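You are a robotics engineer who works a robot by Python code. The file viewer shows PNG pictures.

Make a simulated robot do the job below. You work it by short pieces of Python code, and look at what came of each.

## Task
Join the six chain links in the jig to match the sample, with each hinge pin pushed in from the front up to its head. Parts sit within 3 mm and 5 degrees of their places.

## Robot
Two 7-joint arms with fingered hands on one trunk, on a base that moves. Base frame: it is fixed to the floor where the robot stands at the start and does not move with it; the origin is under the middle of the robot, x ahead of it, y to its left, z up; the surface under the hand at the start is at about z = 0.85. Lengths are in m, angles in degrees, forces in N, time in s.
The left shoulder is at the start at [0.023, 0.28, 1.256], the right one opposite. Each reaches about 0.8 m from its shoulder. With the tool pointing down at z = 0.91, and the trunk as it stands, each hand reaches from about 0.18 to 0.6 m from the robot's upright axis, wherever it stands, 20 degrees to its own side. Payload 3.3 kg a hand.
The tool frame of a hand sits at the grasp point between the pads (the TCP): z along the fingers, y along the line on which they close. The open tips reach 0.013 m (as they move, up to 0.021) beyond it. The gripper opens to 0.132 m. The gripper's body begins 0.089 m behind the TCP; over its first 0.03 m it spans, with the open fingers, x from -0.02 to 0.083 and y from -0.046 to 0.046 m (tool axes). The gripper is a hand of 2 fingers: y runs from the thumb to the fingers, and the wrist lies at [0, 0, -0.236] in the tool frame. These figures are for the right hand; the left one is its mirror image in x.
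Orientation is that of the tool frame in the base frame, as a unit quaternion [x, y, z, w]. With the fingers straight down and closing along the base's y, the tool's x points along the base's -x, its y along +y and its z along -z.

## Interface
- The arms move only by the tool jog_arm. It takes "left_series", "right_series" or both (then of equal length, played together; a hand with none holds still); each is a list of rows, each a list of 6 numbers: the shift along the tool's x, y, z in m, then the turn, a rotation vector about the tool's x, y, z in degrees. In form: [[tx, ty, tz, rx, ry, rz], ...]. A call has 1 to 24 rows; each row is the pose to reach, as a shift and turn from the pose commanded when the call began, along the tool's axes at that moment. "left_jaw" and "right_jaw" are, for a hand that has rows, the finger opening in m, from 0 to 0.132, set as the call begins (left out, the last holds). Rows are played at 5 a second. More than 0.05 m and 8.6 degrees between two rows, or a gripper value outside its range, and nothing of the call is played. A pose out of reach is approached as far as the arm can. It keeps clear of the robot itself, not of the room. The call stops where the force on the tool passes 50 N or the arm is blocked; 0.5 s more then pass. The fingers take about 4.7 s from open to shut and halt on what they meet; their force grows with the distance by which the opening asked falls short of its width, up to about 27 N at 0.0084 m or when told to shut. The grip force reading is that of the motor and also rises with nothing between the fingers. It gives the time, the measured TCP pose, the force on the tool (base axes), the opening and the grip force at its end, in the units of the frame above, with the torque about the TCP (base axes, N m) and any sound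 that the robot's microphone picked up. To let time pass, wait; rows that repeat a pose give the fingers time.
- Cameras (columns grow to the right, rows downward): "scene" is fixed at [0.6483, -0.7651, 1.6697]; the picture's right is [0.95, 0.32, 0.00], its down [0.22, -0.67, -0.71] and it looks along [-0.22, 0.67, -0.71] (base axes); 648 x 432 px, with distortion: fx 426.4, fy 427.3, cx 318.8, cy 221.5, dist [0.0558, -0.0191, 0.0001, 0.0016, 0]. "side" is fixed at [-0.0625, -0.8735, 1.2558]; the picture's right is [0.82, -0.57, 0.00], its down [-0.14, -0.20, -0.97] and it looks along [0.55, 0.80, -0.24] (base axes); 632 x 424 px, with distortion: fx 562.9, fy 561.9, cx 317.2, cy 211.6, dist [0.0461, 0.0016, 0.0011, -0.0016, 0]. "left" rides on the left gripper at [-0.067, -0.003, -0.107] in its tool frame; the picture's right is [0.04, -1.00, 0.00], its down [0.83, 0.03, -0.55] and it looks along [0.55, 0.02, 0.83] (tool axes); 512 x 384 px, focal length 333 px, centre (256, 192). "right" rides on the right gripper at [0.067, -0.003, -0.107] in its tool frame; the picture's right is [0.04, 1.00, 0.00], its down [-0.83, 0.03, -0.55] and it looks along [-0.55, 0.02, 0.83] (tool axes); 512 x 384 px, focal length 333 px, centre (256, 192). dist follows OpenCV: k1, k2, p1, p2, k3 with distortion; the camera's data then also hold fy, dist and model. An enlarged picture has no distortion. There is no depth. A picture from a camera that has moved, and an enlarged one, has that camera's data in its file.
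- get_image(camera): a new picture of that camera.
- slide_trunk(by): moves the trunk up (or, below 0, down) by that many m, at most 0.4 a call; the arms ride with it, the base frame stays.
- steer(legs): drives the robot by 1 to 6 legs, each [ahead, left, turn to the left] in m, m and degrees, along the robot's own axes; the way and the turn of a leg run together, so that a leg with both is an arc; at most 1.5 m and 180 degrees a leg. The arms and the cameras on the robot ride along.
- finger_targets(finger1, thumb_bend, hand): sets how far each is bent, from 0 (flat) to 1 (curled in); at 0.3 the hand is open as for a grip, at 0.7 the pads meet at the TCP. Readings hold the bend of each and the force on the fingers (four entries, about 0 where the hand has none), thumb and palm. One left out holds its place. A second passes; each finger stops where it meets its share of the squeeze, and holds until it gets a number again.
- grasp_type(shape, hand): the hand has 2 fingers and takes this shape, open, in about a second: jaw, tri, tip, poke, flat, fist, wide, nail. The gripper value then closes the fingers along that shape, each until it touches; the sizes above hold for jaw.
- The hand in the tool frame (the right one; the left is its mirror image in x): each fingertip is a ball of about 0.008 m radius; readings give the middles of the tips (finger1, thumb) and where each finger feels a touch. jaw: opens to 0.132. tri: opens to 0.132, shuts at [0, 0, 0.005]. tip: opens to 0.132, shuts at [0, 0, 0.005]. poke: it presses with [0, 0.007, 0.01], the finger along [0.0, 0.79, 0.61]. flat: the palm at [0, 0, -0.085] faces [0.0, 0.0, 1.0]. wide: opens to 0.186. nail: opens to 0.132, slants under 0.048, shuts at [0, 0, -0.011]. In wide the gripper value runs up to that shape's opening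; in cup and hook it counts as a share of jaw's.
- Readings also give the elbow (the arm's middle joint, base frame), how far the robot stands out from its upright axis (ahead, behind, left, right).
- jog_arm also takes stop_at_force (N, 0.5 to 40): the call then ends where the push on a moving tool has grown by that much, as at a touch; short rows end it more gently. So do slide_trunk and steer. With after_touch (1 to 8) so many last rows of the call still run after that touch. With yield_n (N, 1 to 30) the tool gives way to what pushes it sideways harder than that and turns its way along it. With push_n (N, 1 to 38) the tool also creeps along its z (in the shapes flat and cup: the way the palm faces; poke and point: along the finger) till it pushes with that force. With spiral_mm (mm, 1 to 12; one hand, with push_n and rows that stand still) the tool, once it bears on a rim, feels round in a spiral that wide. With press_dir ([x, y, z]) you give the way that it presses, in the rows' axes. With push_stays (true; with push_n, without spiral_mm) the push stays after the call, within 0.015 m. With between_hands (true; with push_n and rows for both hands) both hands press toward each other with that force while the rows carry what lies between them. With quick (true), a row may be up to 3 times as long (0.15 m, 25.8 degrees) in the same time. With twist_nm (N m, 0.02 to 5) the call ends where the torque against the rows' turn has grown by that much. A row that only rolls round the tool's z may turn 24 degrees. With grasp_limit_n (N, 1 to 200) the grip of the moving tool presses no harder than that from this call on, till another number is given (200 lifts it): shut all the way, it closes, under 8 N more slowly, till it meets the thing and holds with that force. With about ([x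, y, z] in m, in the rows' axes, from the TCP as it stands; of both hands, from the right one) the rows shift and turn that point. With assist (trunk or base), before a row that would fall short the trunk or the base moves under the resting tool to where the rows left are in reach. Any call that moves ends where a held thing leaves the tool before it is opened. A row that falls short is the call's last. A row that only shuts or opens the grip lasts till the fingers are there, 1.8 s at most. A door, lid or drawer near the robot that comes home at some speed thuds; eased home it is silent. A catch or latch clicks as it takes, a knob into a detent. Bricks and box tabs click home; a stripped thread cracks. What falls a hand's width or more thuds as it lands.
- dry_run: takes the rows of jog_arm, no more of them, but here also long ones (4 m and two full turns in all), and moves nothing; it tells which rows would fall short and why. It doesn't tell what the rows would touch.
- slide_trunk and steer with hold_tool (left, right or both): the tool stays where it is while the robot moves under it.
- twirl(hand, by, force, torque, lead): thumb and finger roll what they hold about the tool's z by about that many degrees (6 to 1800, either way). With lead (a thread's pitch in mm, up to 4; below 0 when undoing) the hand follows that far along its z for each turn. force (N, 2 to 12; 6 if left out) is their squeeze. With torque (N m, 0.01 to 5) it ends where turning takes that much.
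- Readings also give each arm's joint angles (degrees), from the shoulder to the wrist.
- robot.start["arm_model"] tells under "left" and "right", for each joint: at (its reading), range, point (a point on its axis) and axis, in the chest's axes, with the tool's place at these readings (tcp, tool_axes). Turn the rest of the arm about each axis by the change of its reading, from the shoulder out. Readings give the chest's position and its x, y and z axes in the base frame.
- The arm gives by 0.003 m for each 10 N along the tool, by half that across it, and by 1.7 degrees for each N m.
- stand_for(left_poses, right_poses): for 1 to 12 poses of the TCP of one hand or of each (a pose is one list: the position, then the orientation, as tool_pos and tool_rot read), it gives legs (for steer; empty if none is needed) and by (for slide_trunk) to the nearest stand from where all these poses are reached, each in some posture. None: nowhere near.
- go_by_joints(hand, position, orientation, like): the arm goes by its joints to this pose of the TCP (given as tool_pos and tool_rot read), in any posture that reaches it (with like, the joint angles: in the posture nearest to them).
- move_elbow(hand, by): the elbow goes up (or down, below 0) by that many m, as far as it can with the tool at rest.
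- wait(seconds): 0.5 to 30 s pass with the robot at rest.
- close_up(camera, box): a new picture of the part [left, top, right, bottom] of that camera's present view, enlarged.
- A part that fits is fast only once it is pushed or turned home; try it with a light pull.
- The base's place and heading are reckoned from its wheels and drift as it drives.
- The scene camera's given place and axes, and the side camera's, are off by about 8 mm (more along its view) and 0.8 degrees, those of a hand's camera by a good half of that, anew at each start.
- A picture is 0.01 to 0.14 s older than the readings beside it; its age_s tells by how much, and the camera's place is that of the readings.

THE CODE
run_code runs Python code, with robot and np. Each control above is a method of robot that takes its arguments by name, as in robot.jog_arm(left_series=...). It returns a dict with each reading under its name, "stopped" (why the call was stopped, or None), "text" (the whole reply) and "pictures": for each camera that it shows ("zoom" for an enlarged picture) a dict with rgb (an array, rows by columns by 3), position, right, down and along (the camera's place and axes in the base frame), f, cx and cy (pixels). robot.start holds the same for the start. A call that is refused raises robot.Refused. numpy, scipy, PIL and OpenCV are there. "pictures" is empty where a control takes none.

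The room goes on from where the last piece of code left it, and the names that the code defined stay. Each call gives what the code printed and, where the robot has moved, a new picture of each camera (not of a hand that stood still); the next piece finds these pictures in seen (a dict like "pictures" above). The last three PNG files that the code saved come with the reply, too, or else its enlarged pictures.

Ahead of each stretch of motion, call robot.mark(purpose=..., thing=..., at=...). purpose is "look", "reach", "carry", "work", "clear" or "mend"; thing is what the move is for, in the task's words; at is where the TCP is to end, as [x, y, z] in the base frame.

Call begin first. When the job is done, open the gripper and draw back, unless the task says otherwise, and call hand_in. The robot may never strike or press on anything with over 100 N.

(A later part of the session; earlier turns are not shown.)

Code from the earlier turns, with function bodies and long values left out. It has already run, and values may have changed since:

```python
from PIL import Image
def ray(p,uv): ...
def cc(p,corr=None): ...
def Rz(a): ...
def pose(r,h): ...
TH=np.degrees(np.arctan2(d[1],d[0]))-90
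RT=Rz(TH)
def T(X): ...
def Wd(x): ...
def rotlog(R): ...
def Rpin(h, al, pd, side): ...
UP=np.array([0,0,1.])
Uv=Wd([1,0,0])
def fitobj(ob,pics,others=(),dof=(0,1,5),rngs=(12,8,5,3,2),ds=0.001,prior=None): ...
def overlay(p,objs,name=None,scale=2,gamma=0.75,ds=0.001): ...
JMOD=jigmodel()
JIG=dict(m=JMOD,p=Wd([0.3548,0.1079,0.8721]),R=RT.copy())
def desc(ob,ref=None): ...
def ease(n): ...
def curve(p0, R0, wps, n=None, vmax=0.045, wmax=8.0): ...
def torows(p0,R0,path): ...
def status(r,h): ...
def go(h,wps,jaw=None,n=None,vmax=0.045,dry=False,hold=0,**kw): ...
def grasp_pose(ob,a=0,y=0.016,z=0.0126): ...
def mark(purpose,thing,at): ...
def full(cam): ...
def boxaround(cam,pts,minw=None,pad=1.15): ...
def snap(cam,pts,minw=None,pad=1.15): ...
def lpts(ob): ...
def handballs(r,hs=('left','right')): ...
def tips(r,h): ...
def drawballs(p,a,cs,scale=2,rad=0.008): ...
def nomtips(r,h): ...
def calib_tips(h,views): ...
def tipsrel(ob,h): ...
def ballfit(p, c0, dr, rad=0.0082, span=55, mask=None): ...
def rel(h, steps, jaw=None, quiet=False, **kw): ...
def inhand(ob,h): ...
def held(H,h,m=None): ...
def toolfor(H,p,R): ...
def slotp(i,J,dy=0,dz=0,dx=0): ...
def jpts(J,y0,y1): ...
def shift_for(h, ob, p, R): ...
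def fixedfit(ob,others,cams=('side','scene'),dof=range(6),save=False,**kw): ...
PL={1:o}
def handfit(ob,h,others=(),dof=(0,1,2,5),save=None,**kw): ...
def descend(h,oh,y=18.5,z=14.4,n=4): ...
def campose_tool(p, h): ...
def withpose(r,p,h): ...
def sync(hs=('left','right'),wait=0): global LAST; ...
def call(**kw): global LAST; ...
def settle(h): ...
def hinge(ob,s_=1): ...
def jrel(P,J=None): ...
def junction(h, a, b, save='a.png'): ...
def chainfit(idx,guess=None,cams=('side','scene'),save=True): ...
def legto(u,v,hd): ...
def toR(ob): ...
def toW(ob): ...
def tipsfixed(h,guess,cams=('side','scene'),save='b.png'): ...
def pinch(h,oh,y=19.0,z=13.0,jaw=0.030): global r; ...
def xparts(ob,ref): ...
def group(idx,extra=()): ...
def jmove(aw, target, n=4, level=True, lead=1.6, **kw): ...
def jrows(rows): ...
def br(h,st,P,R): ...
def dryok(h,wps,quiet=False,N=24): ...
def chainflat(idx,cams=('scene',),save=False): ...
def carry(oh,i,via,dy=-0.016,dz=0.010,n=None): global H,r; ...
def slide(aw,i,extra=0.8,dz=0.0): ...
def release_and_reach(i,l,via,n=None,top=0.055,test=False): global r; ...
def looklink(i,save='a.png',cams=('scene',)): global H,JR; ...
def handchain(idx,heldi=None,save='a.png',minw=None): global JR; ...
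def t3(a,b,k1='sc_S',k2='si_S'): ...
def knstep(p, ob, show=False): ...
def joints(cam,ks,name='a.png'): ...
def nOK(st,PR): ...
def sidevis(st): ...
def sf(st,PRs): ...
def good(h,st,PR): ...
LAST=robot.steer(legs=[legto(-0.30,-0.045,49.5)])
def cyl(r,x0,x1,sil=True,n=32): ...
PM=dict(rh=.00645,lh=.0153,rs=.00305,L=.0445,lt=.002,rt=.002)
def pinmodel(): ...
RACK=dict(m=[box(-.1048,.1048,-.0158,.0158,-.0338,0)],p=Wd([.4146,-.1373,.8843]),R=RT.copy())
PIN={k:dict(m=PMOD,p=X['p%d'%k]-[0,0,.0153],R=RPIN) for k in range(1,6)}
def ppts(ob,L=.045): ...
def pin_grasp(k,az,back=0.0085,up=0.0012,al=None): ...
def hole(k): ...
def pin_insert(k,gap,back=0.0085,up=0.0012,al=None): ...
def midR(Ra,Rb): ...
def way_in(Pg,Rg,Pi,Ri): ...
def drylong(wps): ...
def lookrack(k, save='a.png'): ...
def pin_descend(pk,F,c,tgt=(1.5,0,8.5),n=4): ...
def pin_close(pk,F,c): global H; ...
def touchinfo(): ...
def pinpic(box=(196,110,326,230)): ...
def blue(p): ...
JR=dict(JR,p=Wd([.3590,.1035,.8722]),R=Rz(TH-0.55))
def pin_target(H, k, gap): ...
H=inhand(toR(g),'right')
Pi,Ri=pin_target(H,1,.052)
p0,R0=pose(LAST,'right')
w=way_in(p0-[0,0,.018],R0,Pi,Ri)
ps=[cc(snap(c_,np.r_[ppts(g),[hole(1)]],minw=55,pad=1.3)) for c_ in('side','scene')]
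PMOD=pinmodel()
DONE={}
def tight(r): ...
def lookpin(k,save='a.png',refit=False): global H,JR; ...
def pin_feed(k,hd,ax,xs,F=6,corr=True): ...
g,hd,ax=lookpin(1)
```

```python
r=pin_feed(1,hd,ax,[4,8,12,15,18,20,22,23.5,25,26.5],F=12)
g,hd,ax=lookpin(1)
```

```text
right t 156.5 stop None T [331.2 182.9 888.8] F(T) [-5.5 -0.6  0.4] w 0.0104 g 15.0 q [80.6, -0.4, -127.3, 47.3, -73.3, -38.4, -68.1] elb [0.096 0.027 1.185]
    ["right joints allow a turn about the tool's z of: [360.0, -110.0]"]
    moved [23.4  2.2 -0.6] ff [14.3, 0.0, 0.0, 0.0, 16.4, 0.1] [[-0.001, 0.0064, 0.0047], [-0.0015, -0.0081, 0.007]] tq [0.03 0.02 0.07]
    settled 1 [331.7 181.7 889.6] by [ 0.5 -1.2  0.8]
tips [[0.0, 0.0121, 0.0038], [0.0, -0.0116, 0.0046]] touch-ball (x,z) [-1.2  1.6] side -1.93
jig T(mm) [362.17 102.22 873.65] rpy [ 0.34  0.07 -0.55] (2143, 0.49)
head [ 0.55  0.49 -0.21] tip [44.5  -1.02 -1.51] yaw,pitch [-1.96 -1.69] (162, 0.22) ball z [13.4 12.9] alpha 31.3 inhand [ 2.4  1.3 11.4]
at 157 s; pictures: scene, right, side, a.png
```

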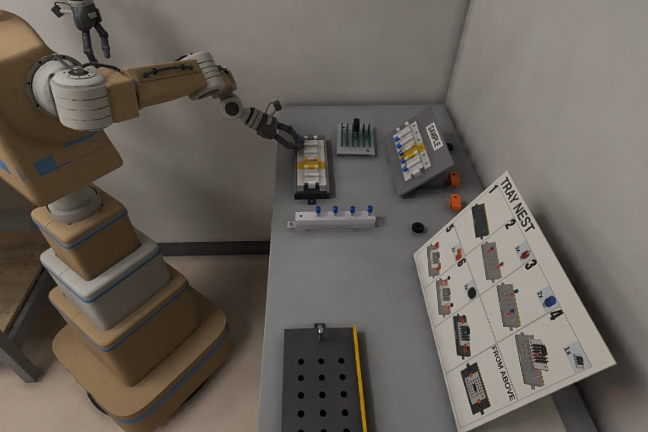

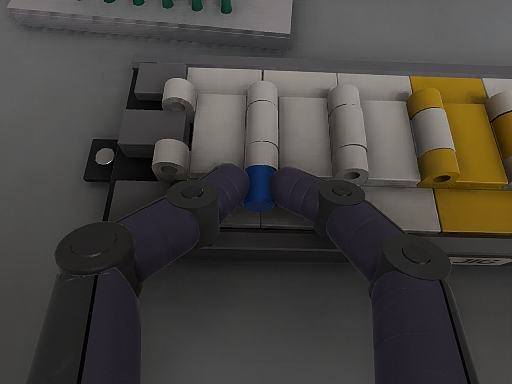

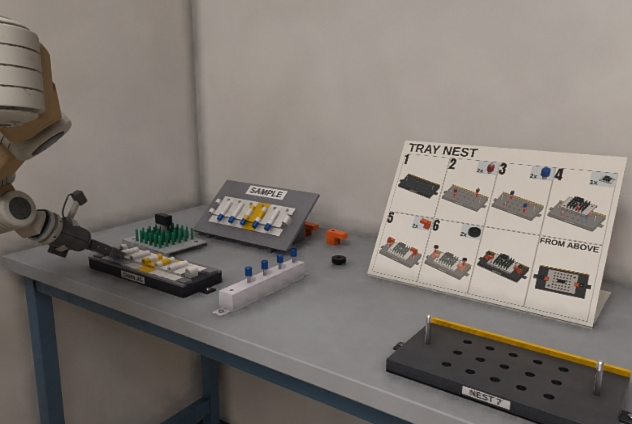

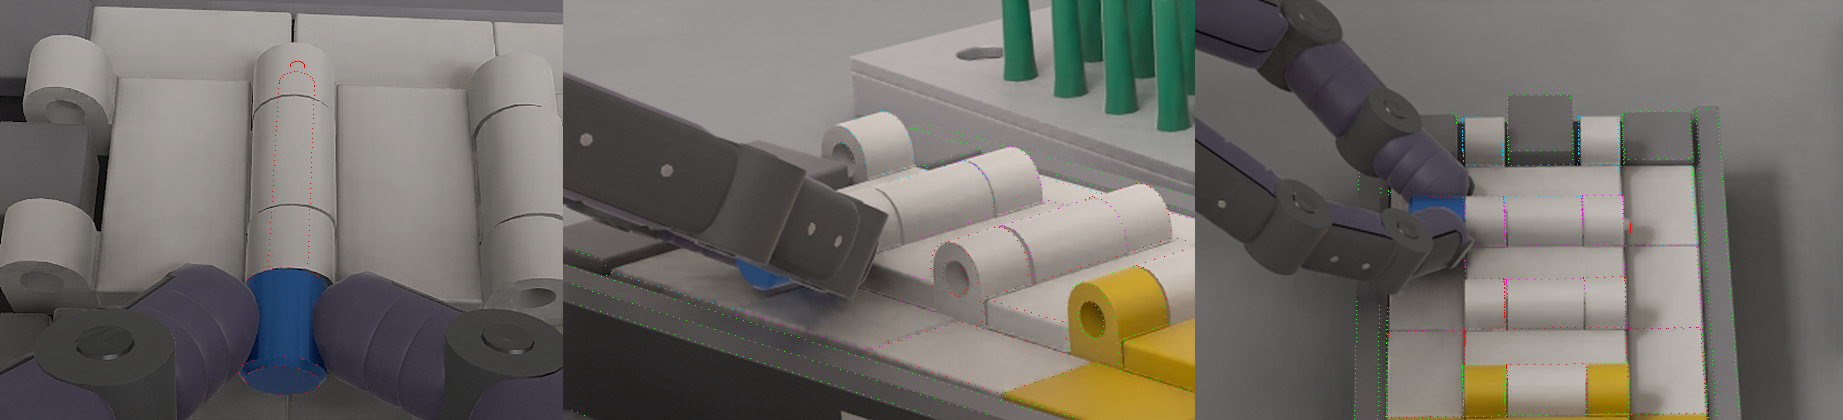

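```python
r=pin_feed(1,hd,ax,[1.5,3,3],F=9,corr=False)
f=-T(LAST['right_force'])[0]; print('pressed',f)
r=rel('right',jrows([[-3.5,0,0],[-6.5,0,0]])); 
r=pin_feed(1,hd,ax,[-1,-2,-3],F=3,corr=False)
def headview(k,name='a.png'):
    h=hole(k); ims=[overlay(cc(snap('right',[toR(dict(p=h,R=RT))['p']],minw=110)),[],None,scale=1.1)[:420]]
    ims.append(overlay(cc(snap('scene',[h-Uv*.018,h+Uv*.046],minw=32,pad=1.05)),[],None,scale=1.3)[70:490]); Image.fromarray(np.hstack(ims)).save(name)
headview(1)
```

```text
right t 157.6 stop None T [331.7 183.3 888.7] F(T) [-12.3  -2.3   3. ] w 0.011 g 16.4 q [80.7, -0.2, -127.4, 47.3, -72.6, -38.2, -68.7] elb [0.097 0.03  1.186]
    ["right joints allow a turn about the tool's z of: [360.0, -110.0]"]
    moved [-0.   1.6 -0.9] ff [17.4, 0.1, 0.0, 0.0, 21.8, 0.0] [[-0.0011, 0.0075, 0.0047], [-0.001, -0.0087, 0.0074]] tq [0.02 0.06 0.08]
    settled 1 [332.6 182.4 888.6] by [ 0.9 -0.9 -0.1]
tips [[0.0, 0.0121, 0.0038], [0.0, -0.0116, 0.0046]] touch-ball (x,z) [-1.   1.9] side -1.87
pressed 12.348882645510024
right t 158.2 stop None T [331.4 183.1 888.7] F(T) [-1.4 -1.5  0.9] w 0.0109 g 16.8 q [80.5, -0.6, -127.3, 47.1, -73.3, -38.5, -68.0] elb [0.098 0.026 1.186]
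    ["right joints allow a turn about the tool's z of: [360.0, -110.0]"]
    moved [-1.2  0.7  0.1] ff [15.3, 0.1, 0.0, 0.1, 15.2, 0.0] [[-0.0014, 0.0067, 0.0049], [-0.0007, -0.0065, 0.0062]] tq [ 0.06 -0.    0.  ]
right t 159.2 stop None T [328.4 182.6 888.5] F(T) [ 1.2 -2.5 -0.5] w 0.01 g 15.3 q [80.5, -0.8, -127.1, 47.3, -73.9, -38.6, -67.6] elb [0.095 0.029 1.188]
    ["right joints allow a turn about the tool's z of: [360.0, -110.0]"]
    moved [-3.  -0.5 -0.2] ff [13.7, 0.0, 0.0, 0.0, 12.0, 0.0] [[-0.0011, 0.0071, 0.0047], [-0.001, -0.0059, 0.0053]] tq [-0.03  0.01  0.03]
    settled 1 [330.2 182.1 888.8] by [ 1.8 -0.4  0.3]
tips [[0.0, 0.0121, 0.0038], [0.0, -0.0116, 0.0046]] touch-ball (x,z) [-1.   0.8] side -1.31
at 159 s; pictures: scene, side, a.png
```

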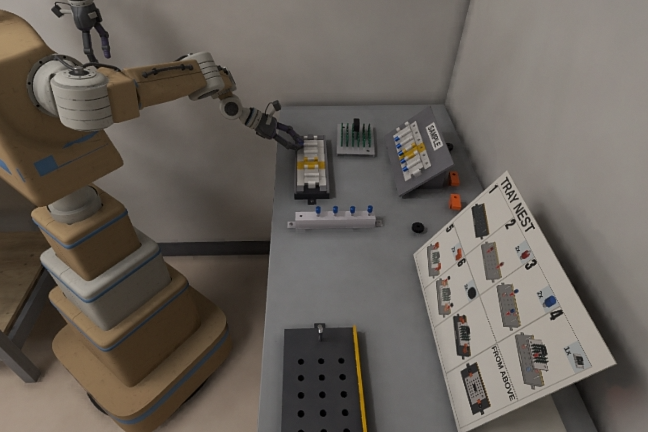

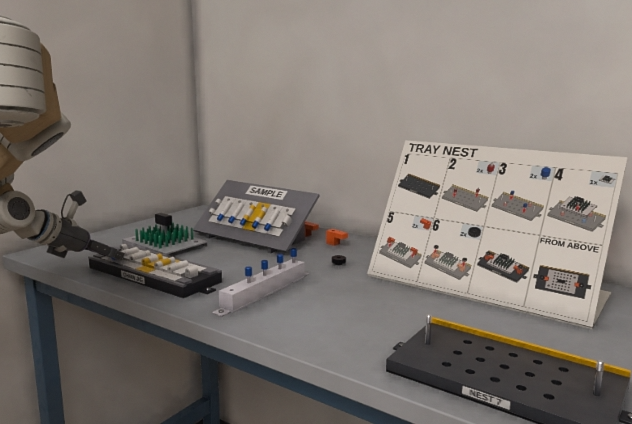

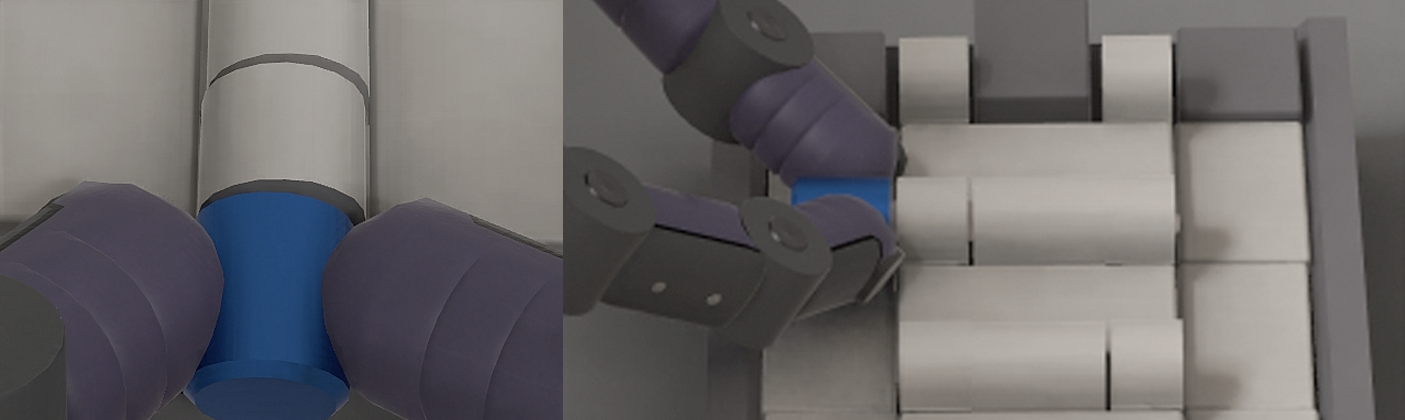

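```python
r=rel('right',jrows([[2,-1.5,0],[4,-1.5,0],[5.5,-1.5,0]]),stop_at_force=7); settle('right')
headview(1)
def way_out(Pg,Rg):
    p0,R0=pose(LAST,'right'); a=Pg+[0,0,0.05]; m=(a+p0)/2; m[2]=0.97
    return [(p0+Wd([-.012,0,.028]),R0),(m,midR(Rg,R0)),(a,Rg),(Pg+[0,0,.018],Rg)]
for az in(-140,-160,180):
    Pg,Rg=pin_grasp(2,az); Pi,Ri=pin_insert(2,.052)
    print(az,drylong(way_out(Pg,Rg)+[(Pg,Rg)]+way_in(Pg,Rg,Pi,Ri)+[pin_insert(2,-.01)])[:220])
```

```text
right t 160.0 stop None T [331.8 181.4 889.4] F(T) [-3.   0.2 -0.3] w 0.0101 g 13.6 q [80.9, 0.0, -127.1, 48.4, -73.8, -38.8, -67.4] elb [0.098 0.022 1.189]
    ["right joints allow a turn about the tool's z of: [360.0, -110.0]"]
    moved [ 1.5 -0.7  0.6] ff [12.1, 0.0, 0.1, 0.0, 15.1, 0.0] [[-0.0009, 0.0067, 0.0049], [-0.0014, -0.0066, 0.0054]] tq [-0.03  0.05  0.05]
    settled 1 [331.3 180.6 889.5] by [-0.5 -0.9  0.1]
-140 every row is in reach
-160 every row is in reach
180 every row is in reach
at 160 s; pictures: scene, side, a.png
```

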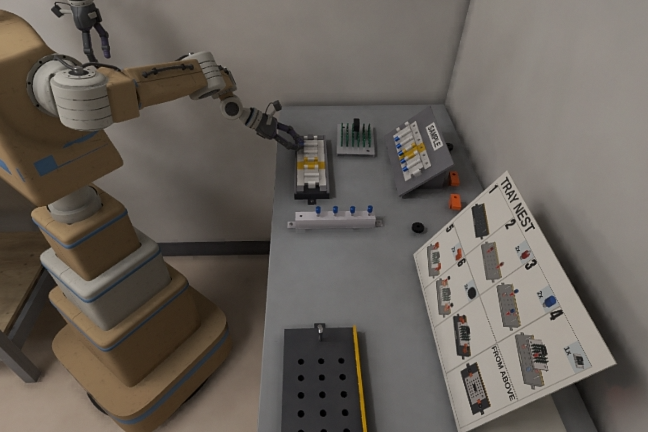

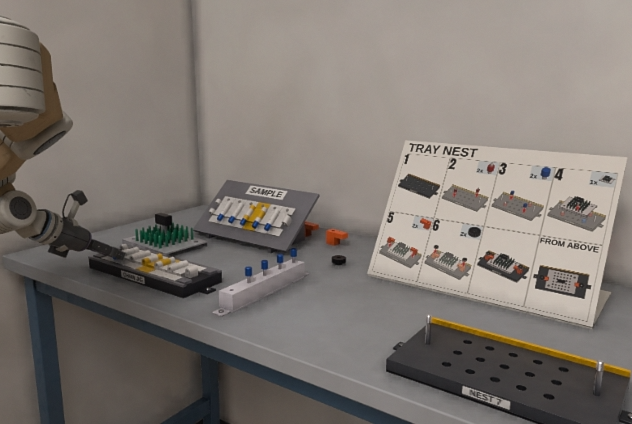

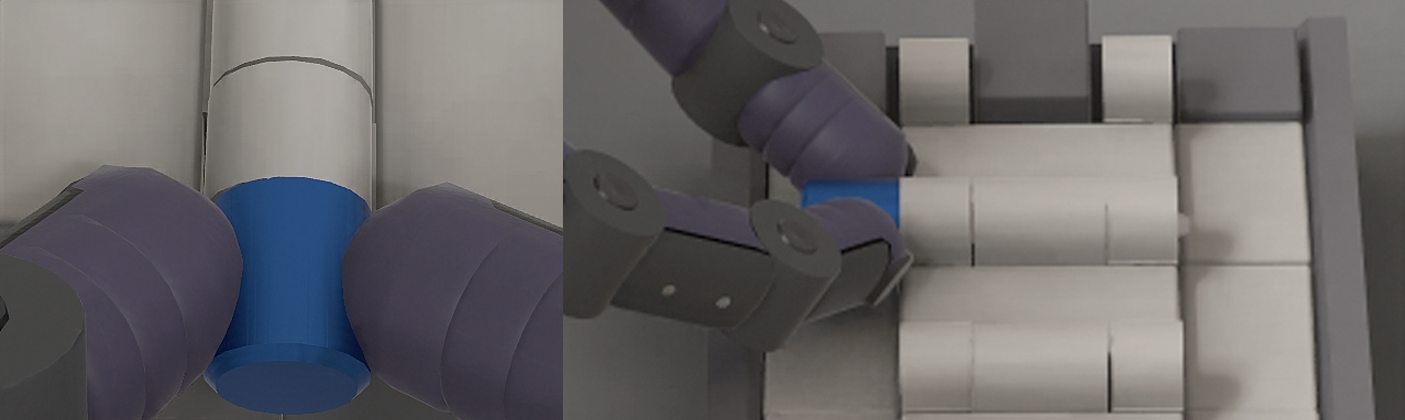

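```python
p=cc(full('right')); P,R=pose(LAST,'right')
for uv in((193,192),(339,193),(95,245),(418,252)):
    o,d=ray(p,uv); o=R.T@(o-P); d=R.T@d; print(((o+d*(0.011-o[0])/d[0])*1000).round(1))
def next_pin(j,k,az,jaw=0.018):
    global r
    Pg,Rg=pin_grasp(k,az,back=.0095,up=0); w=way_out(Pg,Rg)
    assert dryok('right',w+[(Pg,Rg)])
    mark('clear','hinge pin',w[0][0])
    r=rel('right',jrows([[0,0,0],[0,0,0],[0,0,0],[-1.5,0,0.5]]),jaw=jaw)
    assert LAST['right_grip_width']>0.015
    DONE[j]=dict(m=PMOD,p=hole(j),R=RT.copy())
    mark('reach','hinge pin',Pg)
    p0,R0=pose(LAST,'right'); path=curve(p0,R0,w); cut=max(5,len(path)-24)
    r=call(right_series=torows(p0,R0,path[:cut])); assert not r['stopped']
    r=call(right_series=torows(*path[cut-1],path[cut:]),right_jaw=0.025); status(r,'right'); settle('right')
    return lookrack(k)
pk,F,c=next_pin(1,2,-140)
chainflat([1,2,3],cams=('side','scene')); chainflat([4,5,6],cams=('side','scene'))
```

```text
[ 11.  -20.8 -17.6]
[ 11.   27.1 -15.3]
[ 11.  -41.7 -43.5]
[ 11.   42.5 -42.4]
29 every row is in reach
right t 161.7 stop None T [331.4 181.6 889.7] F(T) [-0.3 -1.5  0.3] w 0.0183 g 0.0 q [80.8, -0.2, -127.1, 48.3, -74.0, -38.8, -67.3] elb [0.098 0.022 1.189]
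    ["right joints allow a turn about the tool's z of: [360.0, -110.0]"]
    moved [0.1 1.  0.2] ff [0.1, 0.1, 0.0, 0.1, 0.4, 0.0] [None, [-0.0012, -0.0189, 0.0146]] tq [0.04 0.   0.04]
right t 169.1 stop None T [ 369.8 -148.1  931.3] F(T) [0.2 0.3 0.4] w 0.0251 g 0.1 q [106.6, 102.6, -117.3, 111.0, -48.7, -16.8, 12.9] elb [ 0.138 -0.416  1.232]
    ["right joints allow a turn about the tool's z of: [160.0, -180.0]"]
    settled 1 [ 368.6 -146.5  930.6] by [-1.2  1.6 -0.7]
rack T(mm) [ 416.61 -141.47  884.62] rpy [ 0.    0.   -0.59] (755, 0.46) expected T(mm) [ 418.55 -143.65  886.2 ] rpy [ 0.    0.   -0.74] None
tips (side,close,up) [[  3.39  17.52  28.4 ]
 [  3.42 -22.48  28.44]]
1 rel(mm) [ 0.27 95.9  -0.15] rpy [ 0.    0.   -0.37] (793, 0.49)
2 rel(mm) [ 0.32 57.42 -0.15] rpy [0.   0.   0.04] (707, 0.47)
3 rel(mm) [-0.01 19.87 -0.15] rpy [ 0.    0.   -0.27] (692, 0.49)
4 rel(mm) [ -0.04 -17.55  -0.15] rpy [ 0.    0.   -0.12] (799, 0.51)
5 rel(mm) [ -0.01 -55.1   -0.15] rpy [ 0.    0.   -0.42] (629, 0.45)
6 rel(mm) [  0.23 -93.04  -0.15] rpy [ 0.    0.   -0.08] (607, 0.47)
at 169 s; pictures: scene, right, side, a.png
```

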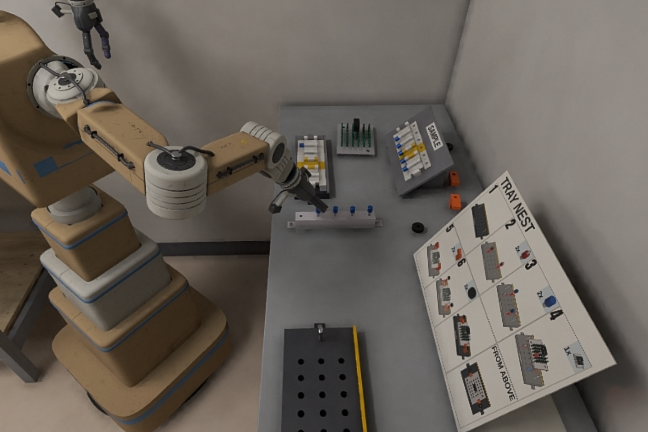

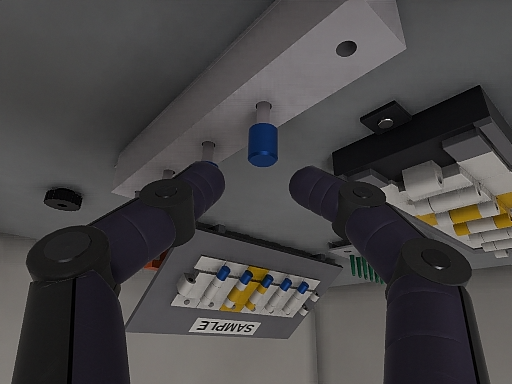

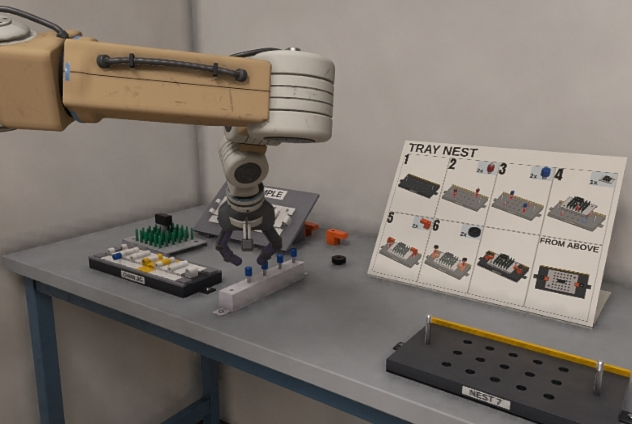

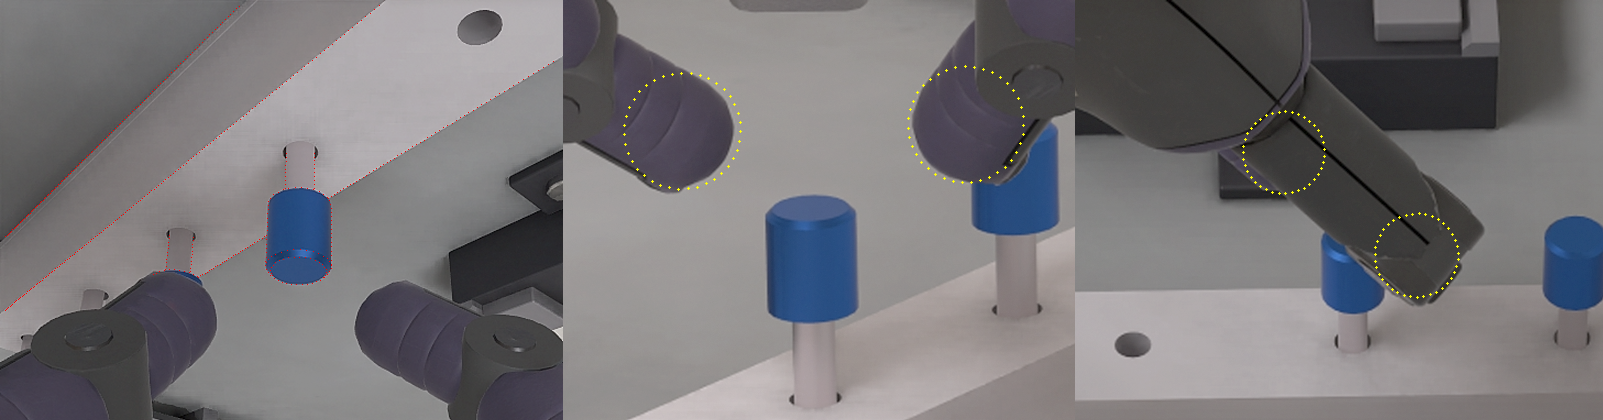

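```python
JRACK=dict(JR,p=Wd([.3590,.1035,.8722]),R=Rz(TH-0.55)); JJIG=dict(JR,p=Wd([.3620,.1025,.8727]),R=Rz(TH-0.45))
def take_pin(k,pk,F,c,side=-0.4,up=8.8):
    global r
    lean=-(pk['R'][:,0]@F)[:2]*up; tgt=np.array([side+lean[0],lean[1],up])
    pin_descend(pk,F,c,tgt)
    pk,F,c=lookrack(k); e=tgt-(c-pk['p'])@F*1000; print('error',e.round(2))
    assert np.abs(e).max()<2.2
    d=T(F@(e*(np.abs(e)>0.5)))*0.8
    r=rel('right',[d]*6,jaw=0.006); settle('right'); touchinfo()
    pk,F,c=lookrack(k)
    return pk
pk=take_pin(2,pk,F,c)
```

```text
right t 170.1 stop None T [ 372.5 -141.4  912.2] F(T) [-0.2 -0.9  0.4] w 0.0251 g 0.0 q [104.6, 100.0, -121.4, 109.0, -42.4, -17.3, 12.6] elb [ 0.144 -0.412  1.233]
    ["right joints allow a turn about the tool's z of: [160.0, -180.0]"]
    moved [  3.9   5.1 -18.4] ff [0.0, 0.1, 0.1, 0.1, 0.0, 0.1] None tq [-0.02 -0.02 -0.04]
    settled 1 [ 371.9 -140.7  912. ] by [-0.6  0.6 -0.2]
rack T(mm) [ 417.32 -141.97  883.59] rpy [ 0.    0.   -0.47] (575, 0.29) expected T(mm) [ 418.55 -143.65  886.2 ] rpy [ 0.    0.   -0.74] None
tips (side,close,up) [[ -2.65  20.82  10.77]
 [ -2.57 -19.18  10.89]]
error [ 2.27 -0.83 -2.03]
Traceback (most recent call last):
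  File "code97", line 13, in <module>
    pk=take_pin(2,pk,F,c)
  File "code97", line 8, in take_pin
    assert np.abs(e).max()<2.2
           ^^^^^^^^^^^^^^^^^^^
AssertionError
at 170 s; pictures: scene, right, side, a.png
```

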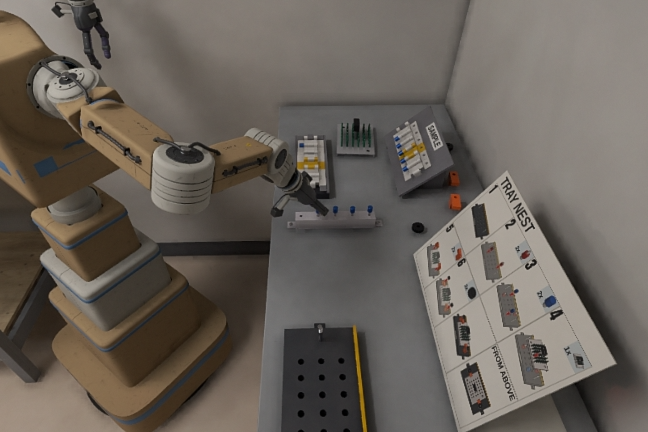

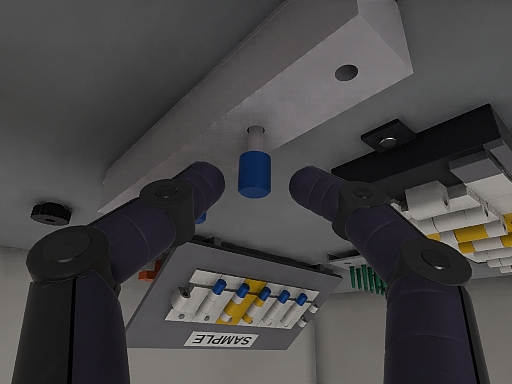

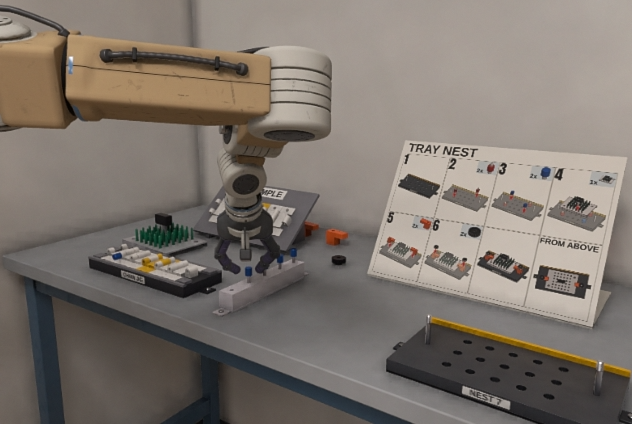

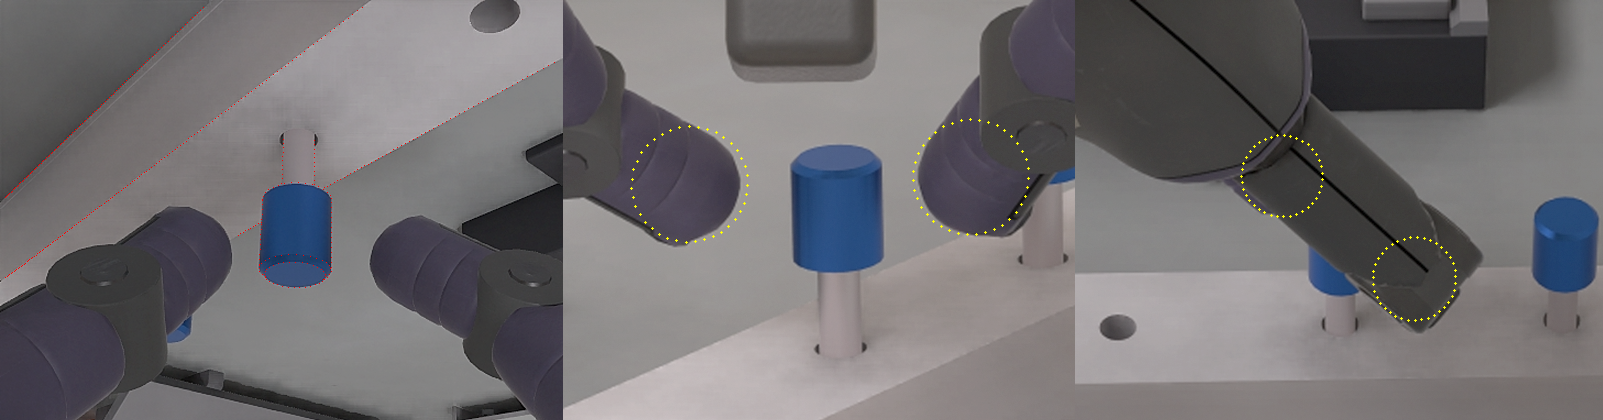

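```python
def trim_close(k,pk,F,c,side=-0.5,up=8.8):
    global r
    lean=-(pk['R'][:,0]@F)[:2]*up; tgt=np.array([side+lean[0],lean[1],up])
    e=tgt-(c-pk['p'])@F*1000; print('error',e.round(2))
    if abs(e[0])>0.7 or np.abs(e).max()>1.5:
        d=T(F@e)*0.75; r=rel('right',[d],jaw=0.020); settle('right')
        pk,F,c=lookrack(k); e=tgt-(c-pk['p'])@F*1000; print('error',e.round(2))
    if abs(e[0])>0.8 or np.abs(e).max()>1.8: print('NOT CLOSED'); return pk,F,c
    r=rel('right',[[0,0,0]]*4,jaw=0.006); settle('right'); touchinfo()
    return lookrack(k)
pk,F,c=trim_close(2,pk,F,c)
```

```text
error [ -3.85   2.47 -19.62]
right t 170.8 stop None T [ 372.5 -139.3  897.2] F(T) [-0.2 -0.7 -0.2] w 0.0194 g 0.1 q [102.6, 98.3, -124.5, 107.8, -37.1, -17.6, 12.2] elb [ 0.147 -0.405  1.236]
    ["right joints allow a turn about the tool's z of: [160.0, -180.0]"]
    moved [  0.6   1.5 -14.8] ff [0.5, 0.0, 0.0, 0.0, 1.2, 0.0] [[-0.0009, 0.0049, -0.0014], [0.0033, -0.0119, 0.0073]] tq [ 0.01 -0.04 -0.02]
    settled 1 [ 370.9 -139.   895.5] by [-1.6  0.2 -1.7]
rack T(mm) [ 425.48 -142.3   883.32] rpy [ 0.    0.   -0.39] (225, 0.27) expected T(mm) [ 418.55 -143.65  886.2 ] rpy [ 0.    0.   -0.74] None
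tips (side,close,up) [[ 3.16 20.6  -5.4 ]
 [ 3.19 -4.   -5.36]]
error [-3.62 -8.31 14.18]
NOT CLOSED
at 171 s; pictures: scene, right, side, a.png
```

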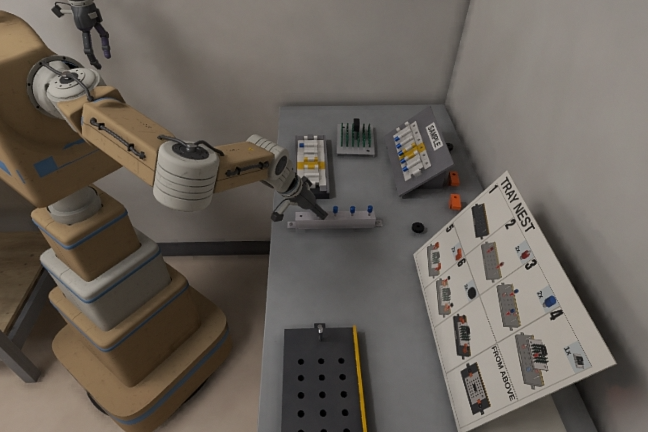

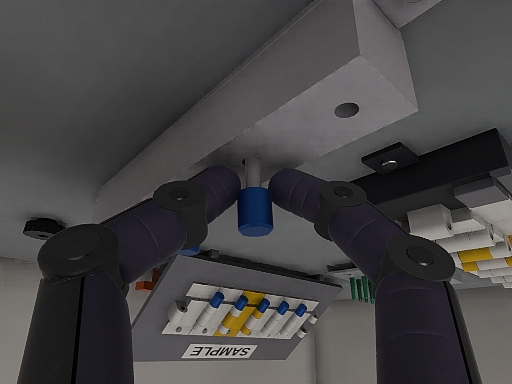

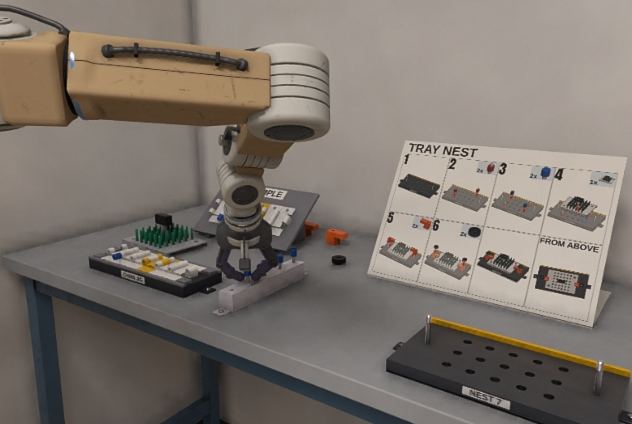

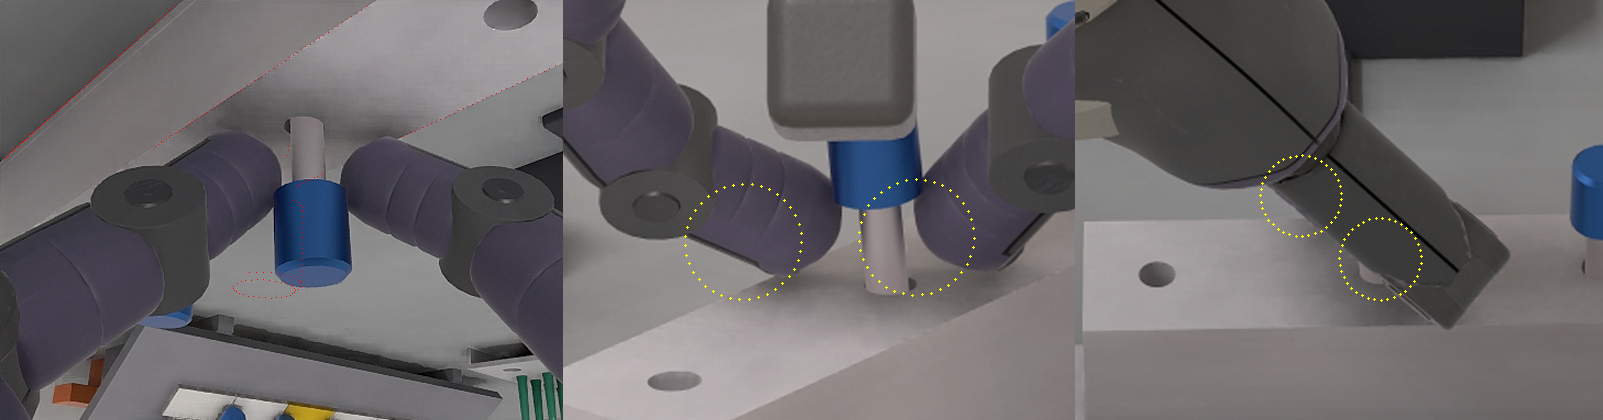

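```python
print(LAST['right_fingertips'],LAST['right_bend'],LAST['right_shape'])
mark('mend','hinge pin',pose(LAST,'right')[0]+[0,0,.014])
d=T(F@[4.0,-2.0,13.3])
r=rel('right',[d*0,d*0,d*0,d*0.5,d],jaw=0.027); settle('right'); print(LAST['right_fingertips'],LAST['right_bend'])
JR=JRACK
def refit_pin(k):
    ps=[dict(cc(snap(c_,ppts(PIN[k],.016),minw=50)),caps=[(toW(dict(p=c__,R=RT))['p'],r_) for c__,r_ in tight(LAST)]) for c_ in('side','scene')]
    G=dict(RACK,m=RACK['m']+sum([xparts(PIN[j],RACK) for j in PIN if j!=k],[])); g=toR(G); pk=toR(PIN[k])
    pw=dict(cc(full('right')),caps=tight(LAST)); pz=dict(cc(snap('right',ppts(pk,.016),minw=130)),caps=tight(LAST)); pm=dict(cc(snap('right',ppts(pk,.016),minw=260)),caps=tight(LAST))
    g=fitobj(g,[pw,pm],[pk],dof=(0,1,2,5),rngs=(10,6,4,3,2))
    dR=RT@g['R'].T; tw=lambda P:RACK['p']+dR@(P-g['p'])
    q=dict(pz,position=tw(pz['position']),right=dR@pz['right'],down=dR@pz['down'],along=dR@pz['along'],caps=[(tw(c__),r_) for c__,r_ in pz['caps']])
    PIN[k]=fitobj(PIN[k],ps+[q],[RACK],dof=(1,2,4,5),rngs=(18,12,8,6,4,3,2),ds=0.0005); print('pin',T(PIN[k]['p'])*1000,np.degrees(T(PIN[k]['R'][:,0])[:2]),PIN[k]['q'],desc(g))
def tight(r):
    p,R=pose(r,'right'); out=[]
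    for t in r['right_fingertips']:
        t=np.array(t); sg=np.sign(t[1]); d=np.array([0,sg*(.016+.7*abs(t[1])),-.016]); m=np.array([0,sg*(.038+.35*abs(t[1])),-.043]); b=np.array([0,sg*.025,-.09])
        for a,b_,r0,r1 in((t,d,.0092,.012),(d,m,.013,.015),(m,b,.016,.016)):
            for s_ in np.linspace(0,1,10): out.append((p+R@(a+(b_-a)*s_),r0+(r1-r0)*s_))
    return out
refit_pin(2)
pk,F,c=lookrack(2); print(np.degrees(pk['R'][:,0]@F)[:2])
```

```text
[[0.0004, 0.0114, 0.0024], [0.0, -0.0132, 0.0022]] [0.69, 0.64] jaw
right t 172.6 stop None T [ 369.7 -141.3  910.4] F(T) [-0.  -0.3  0. ] w 0.0276 g 0.0 q [103.5, 100.1, -121.2, 109.4, -41.4, -17.5, 12.6] elb [ 0.146 -0.41   1.235]
    ["right joints allow a turn about the tool's z of: [160.0, -180.0]"]
    moved [-1.2 -2.3 14.9] ff [0.0, 0.0, 0.0, 0.1, 0.1, 0.0] None tq [ 0.01  0.01 -0.02]
    settled 1 [ 368.6 -140.9  910. ] by [-1.1  0.4 -0.4]
[[-0.001, 0.0224, 0.0055], [0.0001, -0.022, 0.0054]] [0.62, 0.62]
pin [ 367.8447 -135.5071  897.8   ] [ 4.2597 -3.0837] (497, 0.65) T(mm) [ 416.72 -141.28  884.72] rpy [ 0.    0.   -0.49] (698, 0.3)
rack T(mm) [ 416.9 -141.1  884.6] rpy [ 0.    0.   -0.53] (513, 0.34) expected T(mm) [ 416.44 -142.26  884.4 ] rpy [ 0.    0.   -0.55] None
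tips (side,close,up) [[ -0.1   21.57   7.74]
 [ -0.05 -22.83   7.83]]
[-1.3042 -4.9753]
at 173 s; pictures: scene, right, side, a.png
```

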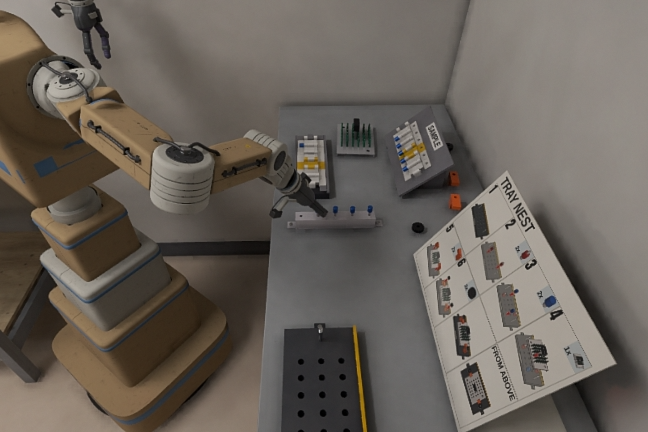

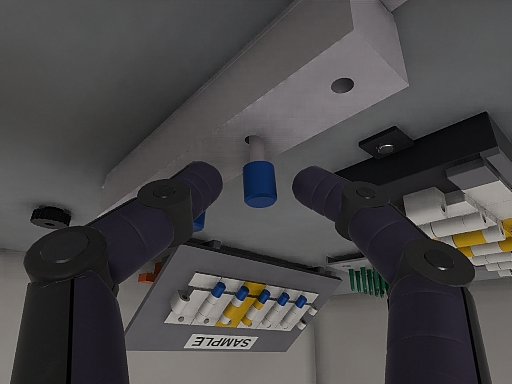

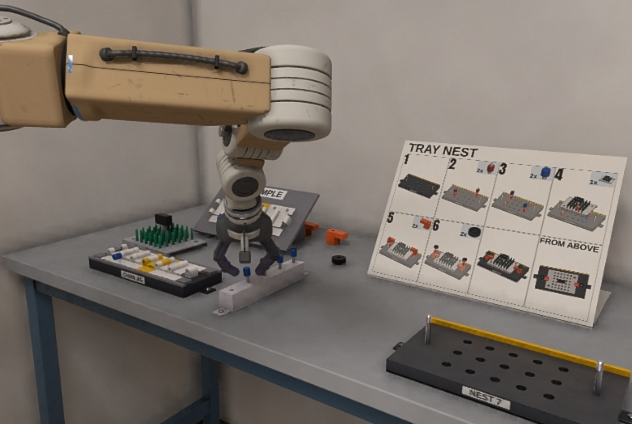

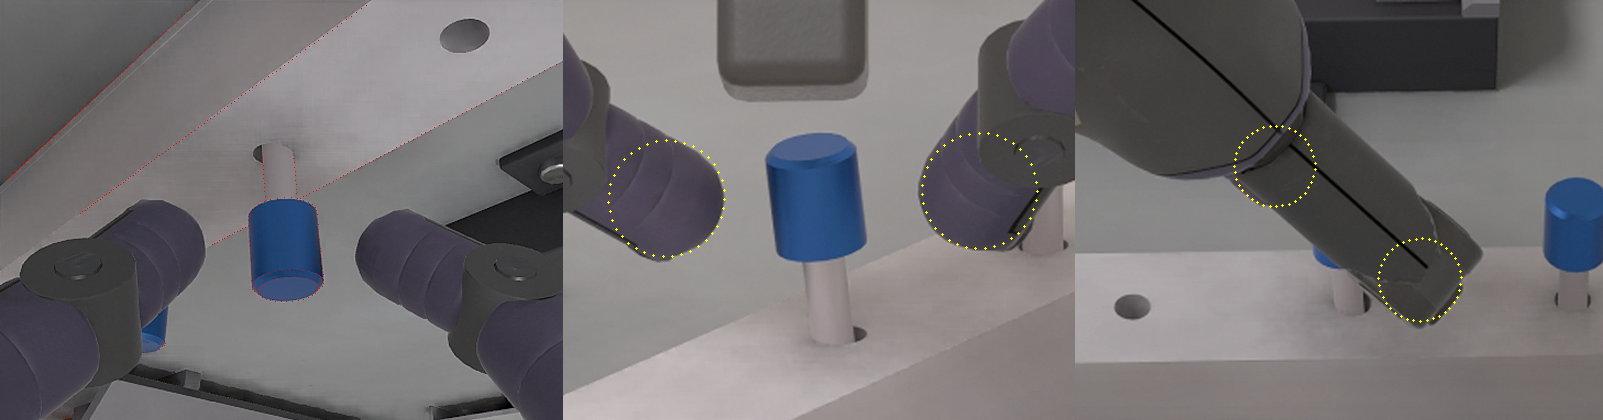

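```python
mark('reach','hinge pin',pose(LAST,'right')[0])
r=rel('right',[[0,0,0]]*5,jaw=0.006); settle('right'); touchinfo()
refit_pin(2)
pk,F,c=lookrack(2)
H=inhand(pk,'right'); print((H[0]*1000).round(1),H[1][:,0].round(3),np.degrees(np.arccos(H[1][2,0])))
```

```text
right t 174.4 stop None T [ 370.3 -141.   910.4] F(T) [-0.7 -0.4  0.6] w 0.013 g 23.0 q [103.5, 100.0, -121.2, 109.3, -41.4, -17.5, 12.6] elb [ 0.146 -0.41   1.235]
    ["right joints allow a turn about the tool's z of: [160.0, -180.0]"]
    moved [ 1.7 -0.1  0.4] ff [19.5, 0.0, 0.0, 0.1, 19.7, 0.1] [[0.0002, 0.0067, 0.0039], [-0.0001, -0.0057, 0.0028]] tq [-0.02  0.01  0.01]
    settled 1 [ 369.2 -140.6  910. ] by [-1.1  0.4 -0.4]
tips [[0.0003, 0.0111, 0.0047], [-0.0005, -0.0115, 0.0024]] touch-ball (x,z) [ 0.2 -0.2] side 0.23
pin [ 369.4625 -134.9338  897.8898] [ 3.8649 -0.133 ] (262, 0.41) T(mm) [ 416.77 -141.07  884.21] rpy [ 0.    0.   -0.57] (786, 0.31)
rack T(mm) [ 416.67 -141.06  884.29] rpy [ 0.    0.   -0.47] (422, 0.32) expected T(mm) [ 416.44 -142.26  884.4 ] rpy [ 0.    0.   -0.55] None
tips (side,close,up) [[  0.7   11.     7.98]
 [  0.73 -11.6    8.04]]
[ 3.6  0.3 12. ] [ 0.487 -0.042  0.872] 29.254951219037366
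at 174 s; pictures: scene, right, side, a.png
```

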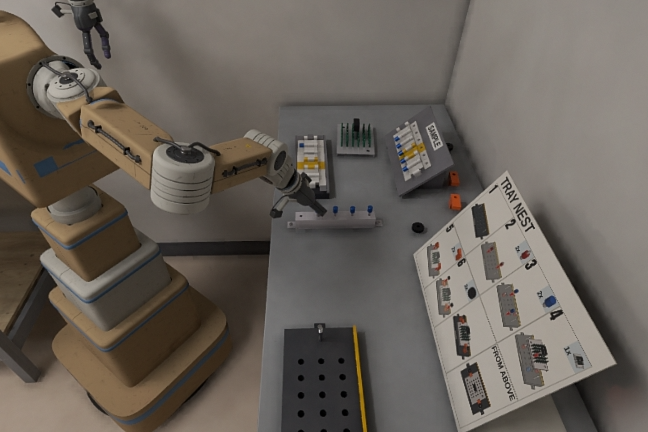

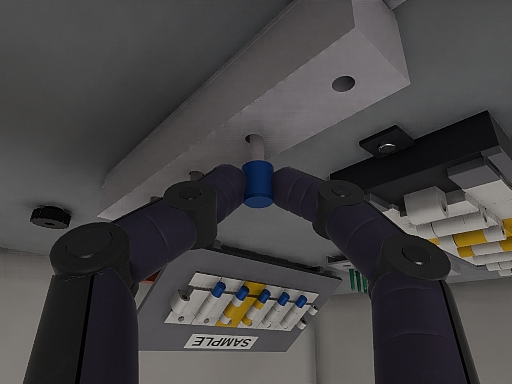

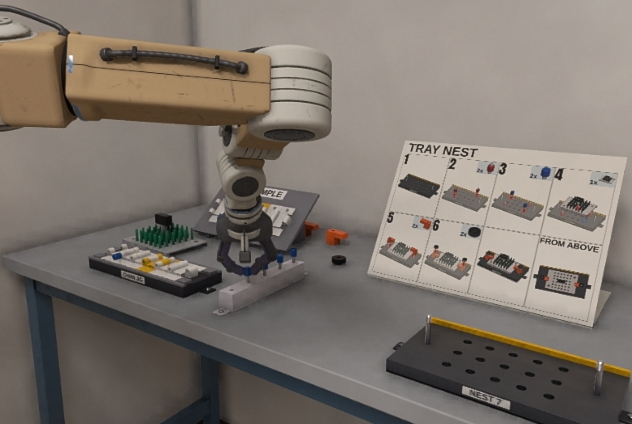

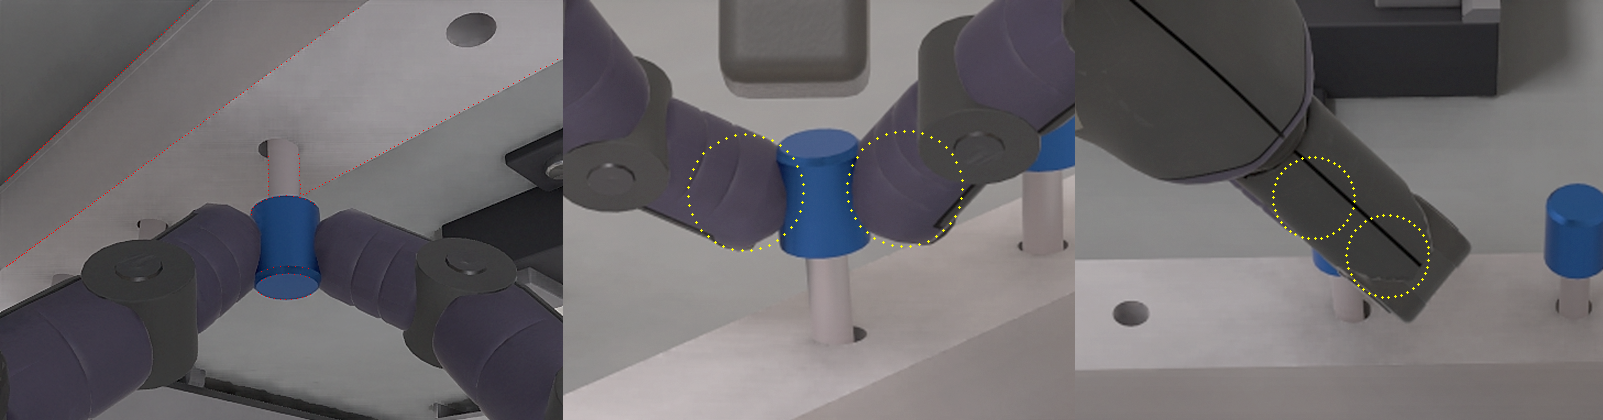

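```python
print(LAST['right_grip_width'],LAST['right_finger forces'],T(LAST['right_force']) if 'right_force' in LAST else [k for k in LAST if 'right' in k])
PIN2_keep=PIN[2]
JR=JJIG
Pi,Ri=pin_target(H,2,.052); p0,R0=pose(LAST,'right')
w=way_in(p0,R0,Pi,Ri)
print(dryok('right',w+[pin_target(H,2,-.012)]))
print(T(Pi)*1000,[T(x[0]).round(3) for x in w])
path=curve(p0,R0,w)
for P_,R_ in path[:8]: print((T(P_-p0)*1000).round(1),np.degrees(np.linalg.norm(rotlog(R_@R0.T))).round(1))
```

```text
0.013 [19.5, 0.0, 0.0, 0.1, 19.7, 0.1] [-0.677  -0.3895  0.6   ]
31 every row is in reach
True
[277.003  143.3151 886.7984] [array([ 0.369, -0.141,  0.96 ]), array([0.323, 0.001, 0.975]), array([0.269, 0.133, 0.912]), array([0.277, 0.143, 0.887])]
[-0.1  0.3 12.2] 0.2
[-0.4  1.2 26.5] 0.6
[-1.2  3.6 39.7] 1.9
[-2.8  8.8 48.1] 4.7
[-5.4 16.8 51.5] 9.1
[-8.6 26.5 52.8] 14.4
[-12.1  37.3  54. ] 20.2
[-15.9  49.   55.2] 26.5
at 174 s; pictures: scene, side
```

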